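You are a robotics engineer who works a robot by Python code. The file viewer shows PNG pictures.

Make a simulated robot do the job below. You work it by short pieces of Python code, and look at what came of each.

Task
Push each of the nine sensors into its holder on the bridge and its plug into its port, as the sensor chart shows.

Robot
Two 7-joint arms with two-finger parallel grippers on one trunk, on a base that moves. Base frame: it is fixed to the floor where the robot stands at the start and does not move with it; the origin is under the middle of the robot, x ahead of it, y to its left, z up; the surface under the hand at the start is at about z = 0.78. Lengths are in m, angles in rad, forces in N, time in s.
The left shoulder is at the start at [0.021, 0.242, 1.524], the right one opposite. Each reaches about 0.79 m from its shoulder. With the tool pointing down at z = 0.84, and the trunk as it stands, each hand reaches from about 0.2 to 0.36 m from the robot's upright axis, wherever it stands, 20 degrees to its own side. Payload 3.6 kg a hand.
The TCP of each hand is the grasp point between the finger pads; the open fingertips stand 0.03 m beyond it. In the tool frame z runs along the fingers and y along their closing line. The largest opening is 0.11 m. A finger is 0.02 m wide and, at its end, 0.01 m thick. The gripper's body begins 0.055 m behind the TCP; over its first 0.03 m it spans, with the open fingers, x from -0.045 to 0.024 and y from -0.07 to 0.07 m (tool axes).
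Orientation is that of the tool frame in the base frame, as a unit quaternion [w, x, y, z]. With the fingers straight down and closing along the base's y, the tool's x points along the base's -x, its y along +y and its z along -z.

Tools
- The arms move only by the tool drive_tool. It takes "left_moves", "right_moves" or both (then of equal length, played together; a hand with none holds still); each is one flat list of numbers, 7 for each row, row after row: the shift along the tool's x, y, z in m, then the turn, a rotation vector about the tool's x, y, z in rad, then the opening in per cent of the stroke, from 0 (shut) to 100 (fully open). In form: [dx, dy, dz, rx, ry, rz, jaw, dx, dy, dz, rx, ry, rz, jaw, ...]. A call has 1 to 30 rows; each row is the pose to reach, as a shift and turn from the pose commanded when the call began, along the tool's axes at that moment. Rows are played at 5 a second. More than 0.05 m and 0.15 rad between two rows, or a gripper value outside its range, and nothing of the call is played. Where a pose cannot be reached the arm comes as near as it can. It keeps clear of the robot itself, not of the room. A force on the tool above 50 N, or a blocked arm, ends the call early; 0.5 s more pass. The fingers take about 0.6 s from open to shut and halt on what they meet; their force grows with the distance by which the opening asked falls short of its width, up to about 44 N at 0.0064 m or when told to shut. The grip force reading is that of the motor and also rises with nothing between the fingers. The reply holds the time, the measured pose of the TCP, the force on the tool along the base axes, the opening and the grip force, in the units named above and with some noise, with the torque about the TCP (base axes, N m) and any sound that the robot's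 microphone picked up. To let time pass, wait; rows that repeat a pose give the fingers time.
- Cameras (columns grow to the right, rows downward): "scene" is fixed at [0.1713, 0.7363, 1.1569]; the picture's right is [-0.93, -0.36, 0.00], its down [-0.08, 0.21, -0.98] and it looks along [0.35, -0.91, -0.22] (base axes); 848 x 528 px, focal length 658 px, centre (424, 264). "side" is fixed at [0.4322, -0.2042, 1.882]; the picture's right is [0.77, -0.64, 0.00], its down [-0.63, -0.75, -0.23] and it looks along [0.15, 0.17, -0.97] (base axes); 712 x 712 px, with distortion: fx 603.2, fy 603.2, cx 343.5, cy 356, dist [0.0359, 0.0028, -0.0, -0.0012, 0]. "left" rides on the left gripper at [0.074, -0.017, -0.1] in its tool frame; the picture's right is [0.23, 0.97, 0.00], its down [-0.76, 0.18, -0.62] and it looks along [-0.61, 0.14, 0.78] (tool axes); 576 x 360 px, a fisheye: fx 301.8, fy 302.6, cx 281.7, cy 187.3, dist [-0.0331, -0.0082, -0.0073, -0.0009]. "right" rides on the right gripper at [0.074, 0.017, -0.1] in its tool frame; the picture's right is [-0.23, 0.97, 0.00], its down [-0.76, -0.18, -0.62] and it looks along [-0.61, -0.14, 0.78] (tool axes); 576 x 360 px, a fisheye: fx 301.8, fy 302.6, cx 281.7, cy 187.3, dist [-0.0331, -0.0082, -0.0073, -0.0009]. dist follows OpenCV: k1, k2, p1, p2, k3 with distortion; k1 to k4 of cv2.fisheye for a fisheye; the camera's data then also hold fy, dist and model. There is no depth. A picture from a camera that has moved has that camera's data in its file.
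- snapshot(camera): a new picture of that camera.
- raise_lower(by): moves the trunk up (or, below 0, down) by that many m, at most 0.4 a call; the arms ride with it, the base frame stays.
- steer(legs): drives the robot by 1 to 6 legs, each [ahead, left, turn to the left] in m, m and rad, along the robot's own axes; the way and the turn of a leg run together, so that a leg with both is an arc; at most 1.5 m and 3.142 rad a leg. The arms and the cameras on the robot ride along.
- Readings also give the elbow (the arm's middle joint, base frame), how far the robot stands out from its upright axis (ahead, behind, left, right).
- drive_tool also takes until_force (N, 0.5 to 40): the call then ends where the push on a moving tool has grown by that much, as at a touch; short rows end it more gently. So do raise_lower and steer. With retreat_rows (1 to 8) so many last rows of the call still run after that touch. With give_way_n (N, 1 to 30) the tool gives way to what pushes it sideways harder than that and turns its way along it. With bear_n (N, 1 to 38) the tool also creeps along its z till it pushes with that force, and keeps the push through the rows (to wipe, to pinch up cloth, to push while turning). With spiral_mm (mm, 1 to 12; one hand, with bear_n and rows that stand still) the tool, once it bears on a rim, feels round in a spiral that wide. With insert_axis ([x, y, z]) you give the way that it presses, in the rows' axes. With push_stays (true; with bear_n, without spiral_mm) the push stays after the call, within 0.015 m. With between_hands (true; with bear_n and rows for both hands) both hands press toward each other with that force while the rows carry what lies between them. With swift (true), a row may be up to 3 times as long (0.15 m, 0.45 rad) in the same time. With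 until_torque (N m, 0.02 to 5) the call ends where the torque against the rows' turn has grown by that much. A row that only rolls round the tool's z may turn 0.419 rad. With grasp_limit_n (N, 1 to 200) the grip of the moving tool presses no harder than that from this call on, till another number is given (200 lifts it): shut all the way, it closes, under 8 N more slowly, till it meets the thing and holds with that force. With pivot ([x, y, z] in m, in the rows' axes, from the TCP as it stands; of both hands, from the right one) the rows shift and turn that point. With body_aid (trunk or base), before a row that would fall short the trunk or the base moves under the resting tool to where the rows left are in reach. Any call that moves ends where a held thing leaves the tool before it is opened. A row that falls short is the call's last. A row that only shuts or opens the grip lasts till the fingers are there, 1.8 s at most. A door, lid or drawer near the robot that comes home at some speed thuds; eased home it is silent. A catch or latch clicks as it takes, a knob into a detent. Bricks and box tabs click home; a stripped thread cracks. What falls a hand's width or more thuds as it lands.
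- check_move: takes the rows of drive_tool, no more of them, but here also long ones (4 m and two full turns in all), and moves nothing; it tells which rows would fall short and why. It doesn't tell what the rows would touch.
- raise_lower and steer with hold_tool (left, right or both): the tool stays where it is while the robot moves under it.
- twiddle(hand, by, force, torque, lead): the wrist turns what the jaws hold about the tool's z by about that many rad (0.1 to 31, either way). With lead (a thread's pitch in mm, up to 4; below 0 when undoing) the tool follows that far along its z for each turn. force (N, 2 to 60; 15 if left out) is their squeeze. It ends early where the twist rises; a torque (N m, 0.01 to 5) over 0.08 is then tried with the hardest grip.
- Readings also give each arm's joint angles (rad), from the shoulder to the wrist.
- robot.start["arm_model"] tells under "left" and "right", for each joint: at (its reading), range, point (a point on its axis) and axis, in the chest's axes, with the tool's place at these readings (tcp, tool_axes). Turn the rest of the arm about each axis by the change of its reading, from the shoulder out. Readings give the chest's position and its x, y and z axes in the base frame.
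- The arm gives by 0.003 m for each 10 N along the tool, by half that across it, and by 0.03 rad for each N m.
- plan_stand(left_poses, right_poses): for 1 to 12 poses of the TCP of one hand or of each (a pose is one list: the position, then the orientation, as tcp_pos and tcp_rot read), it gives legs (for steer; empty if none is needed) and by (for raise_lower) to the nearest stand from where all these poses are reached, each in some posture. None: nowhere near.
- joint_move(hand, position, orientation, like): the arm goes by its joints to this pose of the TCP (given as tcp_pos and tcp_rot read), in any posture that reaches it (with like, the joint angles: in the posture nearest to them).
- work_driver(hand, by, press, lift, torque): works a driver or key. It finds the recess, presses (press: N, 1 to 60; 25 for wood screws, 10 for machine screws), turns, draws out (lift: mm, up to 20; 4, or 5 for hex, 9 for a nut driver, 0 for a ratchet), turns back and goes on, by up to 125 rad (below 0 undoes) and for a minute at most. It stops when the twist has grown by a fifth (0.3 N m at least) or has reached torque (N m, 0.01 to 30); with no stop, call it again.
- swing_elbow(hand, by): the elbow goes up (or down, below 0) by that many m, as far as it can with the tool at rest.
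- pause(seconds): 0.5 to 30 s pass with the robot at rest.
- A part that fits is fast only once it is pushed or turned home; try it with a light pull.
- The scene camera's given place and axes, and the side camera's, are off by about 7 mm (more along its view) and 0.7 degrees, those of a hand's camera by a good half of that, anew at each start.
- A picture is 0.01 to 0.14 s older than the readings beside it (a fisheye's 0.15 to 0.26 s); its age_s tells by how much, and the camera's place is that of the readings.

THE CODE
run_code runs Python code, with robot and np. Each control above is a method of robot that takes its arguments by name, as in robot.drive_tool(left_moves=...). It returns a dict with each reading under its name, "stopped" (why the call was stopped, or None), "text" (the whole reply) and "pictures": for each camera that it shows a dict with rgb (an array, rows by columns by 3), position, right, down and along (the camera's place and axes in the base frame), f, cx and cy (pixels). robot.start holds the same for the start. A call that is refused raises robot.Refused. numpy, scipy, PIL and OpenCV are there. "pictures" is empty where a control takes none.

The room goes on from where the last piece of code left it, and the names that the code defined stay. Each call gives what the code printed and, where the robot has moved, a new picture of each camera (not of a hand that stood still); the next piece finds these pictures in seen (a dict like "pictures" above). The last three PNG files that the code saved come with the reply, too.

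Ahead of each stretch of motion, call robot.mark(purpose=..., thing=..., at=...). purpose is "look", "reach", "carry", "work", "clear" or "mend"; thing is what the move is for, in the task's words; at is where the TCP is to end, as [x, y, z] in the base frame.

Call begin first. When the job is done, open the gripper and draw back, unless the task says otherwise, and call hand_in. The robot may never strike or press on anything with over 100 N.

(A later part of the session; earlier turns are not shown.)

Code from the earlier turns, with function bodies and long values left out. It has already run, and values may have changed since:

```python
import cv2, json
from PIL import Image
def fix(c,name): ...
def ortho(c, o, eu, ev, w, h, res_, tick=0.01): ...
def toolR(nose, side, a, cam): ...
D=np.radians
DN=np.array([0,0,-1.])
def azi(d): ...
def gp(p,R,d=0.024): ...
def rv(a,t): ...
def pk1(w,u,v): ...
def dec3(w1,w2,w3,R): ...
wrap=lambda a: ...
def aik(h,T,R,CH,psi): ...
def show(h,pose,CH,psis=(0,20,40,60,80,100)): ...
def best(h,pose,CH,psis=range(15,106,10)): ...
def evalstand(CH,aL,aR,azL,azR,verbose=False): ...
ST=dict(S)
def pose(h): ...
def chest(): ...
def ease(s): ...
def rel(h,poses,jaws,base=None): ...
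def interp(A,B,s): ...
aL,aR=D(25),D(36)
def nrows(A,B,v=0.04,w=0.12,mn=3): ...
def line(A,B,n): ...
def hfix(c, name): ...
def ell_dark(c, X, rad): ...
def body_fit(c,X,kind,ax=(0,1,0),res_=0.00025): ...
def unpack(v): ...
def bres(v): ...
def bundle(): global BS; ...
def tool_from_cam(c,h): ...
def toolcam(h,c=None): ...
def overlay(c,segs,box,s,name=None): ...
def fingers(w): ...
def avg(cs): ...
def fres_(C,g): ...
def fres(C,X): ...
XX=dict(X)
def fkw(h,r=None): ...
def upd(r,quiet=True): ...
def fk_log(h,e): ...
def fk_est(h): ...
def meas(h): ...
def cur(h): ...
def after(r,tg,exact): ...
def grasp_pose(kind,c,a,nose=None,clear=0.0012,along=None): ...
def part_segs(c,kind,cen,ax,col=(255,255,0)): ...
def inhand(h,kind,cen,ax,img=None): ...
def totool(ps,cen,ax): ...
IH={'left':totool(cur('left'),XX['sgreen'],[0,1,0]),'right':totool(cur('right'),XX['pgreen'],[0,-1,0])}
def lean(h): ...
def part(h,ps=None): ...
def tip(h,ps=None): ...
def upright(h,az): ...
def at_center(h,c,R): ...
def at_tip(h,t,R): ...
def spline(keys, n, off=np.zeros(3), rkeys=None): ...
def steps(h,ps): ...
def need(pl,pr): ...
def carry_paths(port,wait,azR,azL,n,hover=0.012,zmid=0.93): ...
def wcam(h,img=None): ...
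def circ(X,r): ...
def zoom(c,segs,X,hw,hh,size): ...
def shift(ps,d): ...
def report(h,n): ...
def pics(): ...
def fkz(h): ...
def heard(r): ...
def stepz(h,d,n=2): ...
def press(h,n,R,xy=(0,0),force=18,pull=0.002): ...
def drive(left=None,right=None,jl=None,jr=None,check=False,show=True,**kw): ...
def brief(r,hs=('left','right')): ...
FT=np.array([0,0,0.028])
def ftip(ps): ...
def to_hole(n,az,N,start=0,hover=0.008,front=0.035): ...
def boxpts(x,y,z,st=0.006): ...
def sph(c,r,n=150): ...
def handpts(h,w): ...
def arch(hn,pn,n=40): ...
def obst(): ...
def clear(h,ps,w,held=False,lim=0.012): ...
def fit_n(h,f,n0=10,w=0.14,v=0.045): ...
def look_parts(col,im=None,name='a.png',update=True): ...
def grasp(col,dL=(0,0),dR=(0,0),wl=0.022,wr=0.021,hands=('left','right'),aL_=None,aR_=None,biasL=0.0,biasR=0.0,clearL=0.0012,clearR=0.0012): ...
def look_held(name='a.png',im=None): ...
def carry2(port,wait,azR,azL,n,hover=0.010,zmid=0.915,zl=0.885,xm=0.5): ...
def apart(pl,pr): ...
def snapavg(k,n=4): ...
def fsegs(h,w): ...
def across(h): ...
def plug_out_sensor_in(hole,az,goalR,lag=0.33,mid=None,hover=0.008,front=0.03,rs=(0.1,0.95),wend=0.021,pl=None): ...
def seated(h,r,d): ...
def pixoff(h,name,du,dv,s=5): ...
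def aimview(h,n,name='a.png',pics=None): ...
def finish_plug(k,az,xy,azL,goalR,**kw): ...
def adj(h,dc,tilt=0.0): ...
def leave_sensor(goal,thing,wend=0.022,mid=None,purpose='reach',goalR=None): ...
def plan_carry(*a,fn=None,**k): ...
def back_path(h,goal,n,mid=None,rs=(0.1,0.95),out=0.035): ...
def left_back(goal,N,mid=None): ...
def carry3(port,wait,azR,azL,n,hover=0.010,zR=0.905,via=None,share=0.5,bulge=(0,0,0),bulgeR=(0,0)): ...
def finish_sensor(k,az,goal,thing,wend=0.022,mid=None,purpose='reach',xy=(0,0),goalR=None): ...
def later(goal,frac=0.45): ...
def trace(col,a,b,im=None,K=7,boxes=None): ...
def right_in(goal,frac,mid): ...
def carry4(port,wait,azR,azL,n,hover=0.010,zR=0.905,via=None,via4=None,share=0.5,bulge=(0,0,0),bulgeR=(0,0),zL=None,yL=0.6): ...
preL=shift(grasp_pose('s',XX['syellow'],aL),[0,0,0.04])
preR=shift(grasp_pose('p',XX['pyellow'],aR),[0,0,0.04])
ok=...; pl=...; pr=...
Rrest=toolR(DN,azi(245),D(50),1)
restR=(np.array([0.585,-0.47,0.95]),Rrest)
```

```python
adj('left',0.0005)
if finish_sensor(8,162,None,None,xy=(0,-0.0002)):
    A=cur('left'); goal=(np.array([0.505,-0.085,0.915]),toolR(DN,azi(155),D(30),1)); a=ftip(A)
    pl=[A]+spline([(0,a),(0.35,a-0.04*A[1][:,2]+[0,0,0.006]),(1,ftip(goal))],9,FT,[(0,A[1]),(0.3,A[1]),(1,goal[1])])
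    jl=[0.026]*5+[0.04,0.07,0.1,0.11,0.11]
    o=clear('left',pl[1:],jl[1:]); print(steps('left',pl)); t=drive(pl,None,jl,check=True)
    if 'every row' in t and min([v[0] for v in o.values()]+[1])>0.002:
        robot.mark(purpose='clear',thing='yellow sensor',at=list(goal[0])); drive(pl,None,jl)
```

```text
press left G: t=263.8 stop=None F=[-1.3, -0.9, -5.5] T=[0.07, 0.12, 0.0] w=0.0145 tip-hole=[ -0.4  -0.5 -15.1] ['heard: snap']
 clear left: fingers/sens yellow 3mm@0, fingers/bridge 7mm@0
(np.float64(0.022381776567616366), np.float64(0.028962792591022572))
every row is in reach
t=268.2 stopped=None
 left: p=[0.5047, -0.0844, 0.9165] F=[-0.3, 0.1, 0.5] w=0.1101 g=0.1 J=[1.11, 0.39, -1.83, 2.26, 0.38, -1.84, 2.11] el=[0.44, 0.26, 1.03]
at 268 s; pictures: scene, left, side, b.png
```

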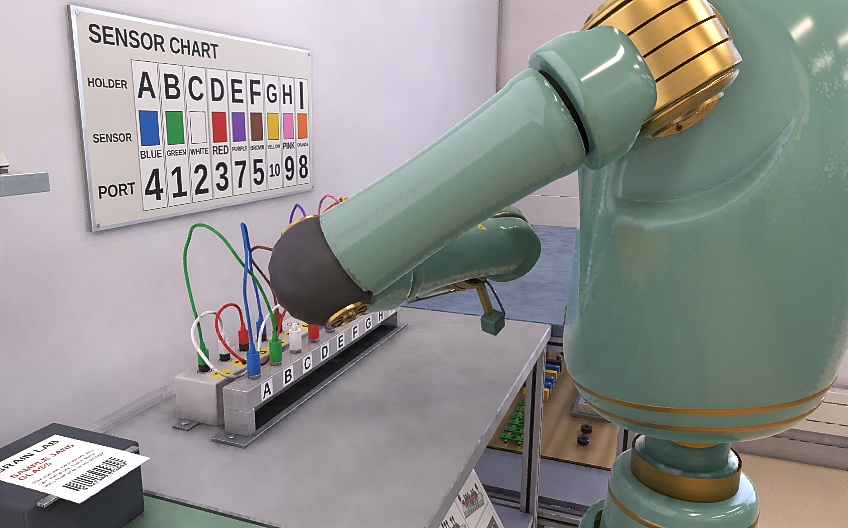

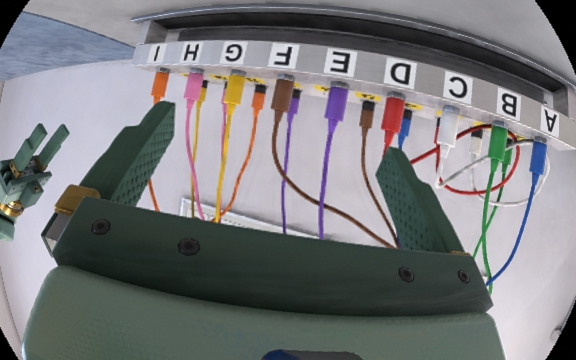

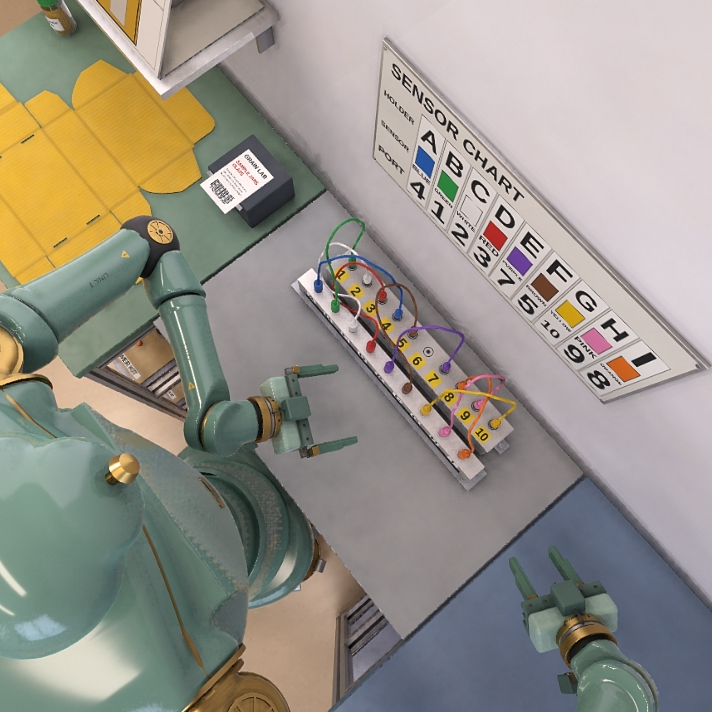

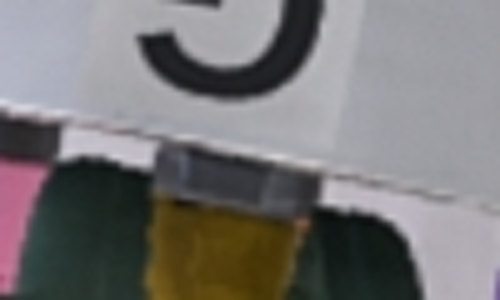

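```python
lc=wcam('left',snapavg('left',3)); rc=wcam('right',snapavg('right',3)); sc=fix(snapavg('scene',3),'scene'); sd=fix(snapavg('side',3),'side')
a=ortho(lc,[0.630,-0.09,0.862],[0,-1,0],[0,0,-1],0.46,0.085,0.00036); b=ortho(lc,[0.7075,-0.09,0.856],[0,-1,0],[0,0,-1],0.46,0.07,0.00036)
Image.fromarray(np.vstack([a,b])).save('a.png')
Image.fromarray(ortho(sd,[0.668,-0.09,0.85],[0,-1,0],[-1,0,0],0.5,0.17,0.0004,0.05)).save('b.png')
t1=overlay(sc,[],(185,325,305,385),5); t2=cv2.rotate(overlay(rc,[],(255,105,375,165),5),cv2.ROTATE_180)
Image.fromarray(np.hstack([t1,t2])).save('c.png')
```

```text
at 268 s; pictures: a.png, b.png, c.png
```

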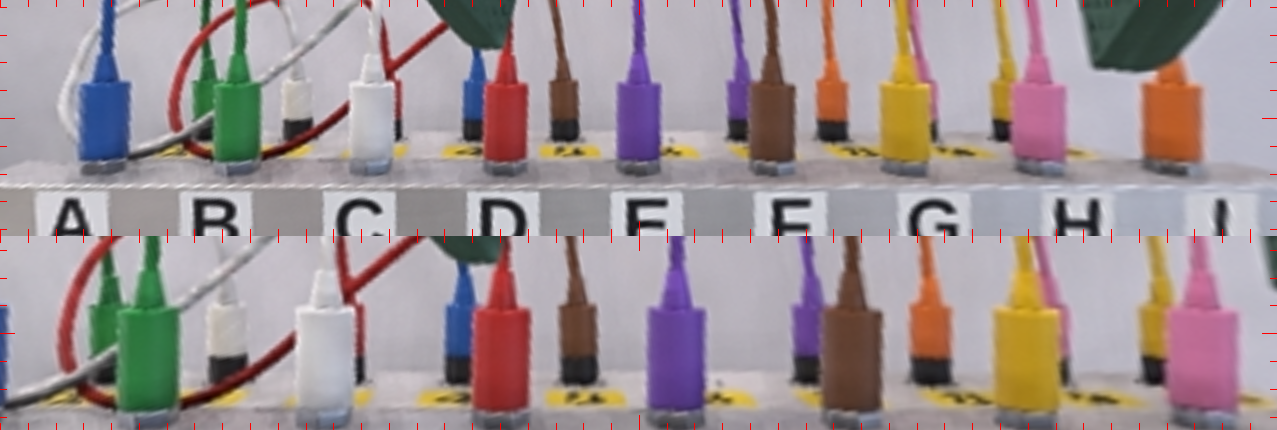

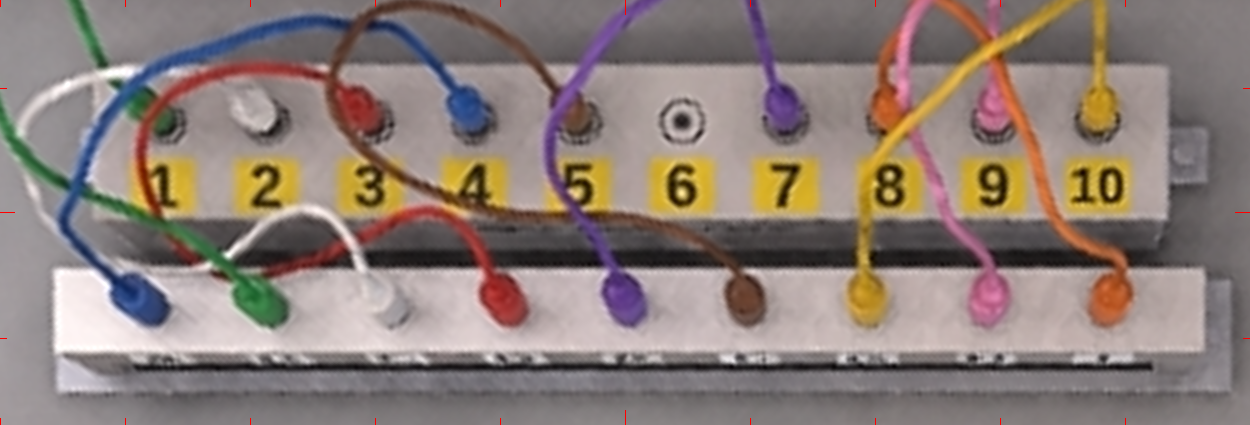

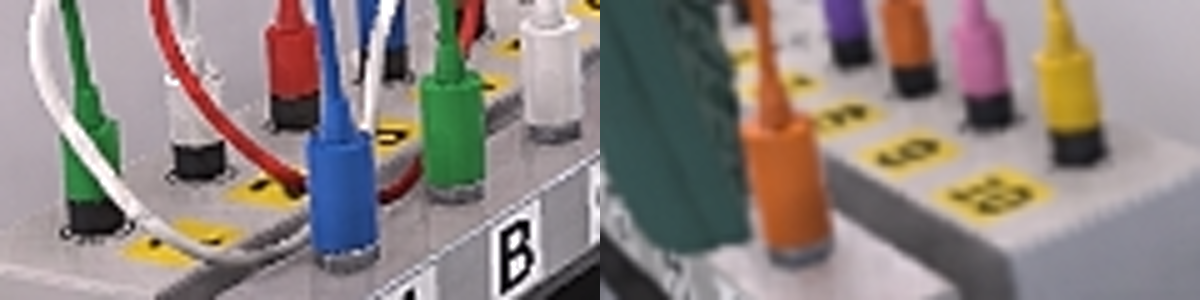

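Request:
hand_in()

```text
Handed in.
```

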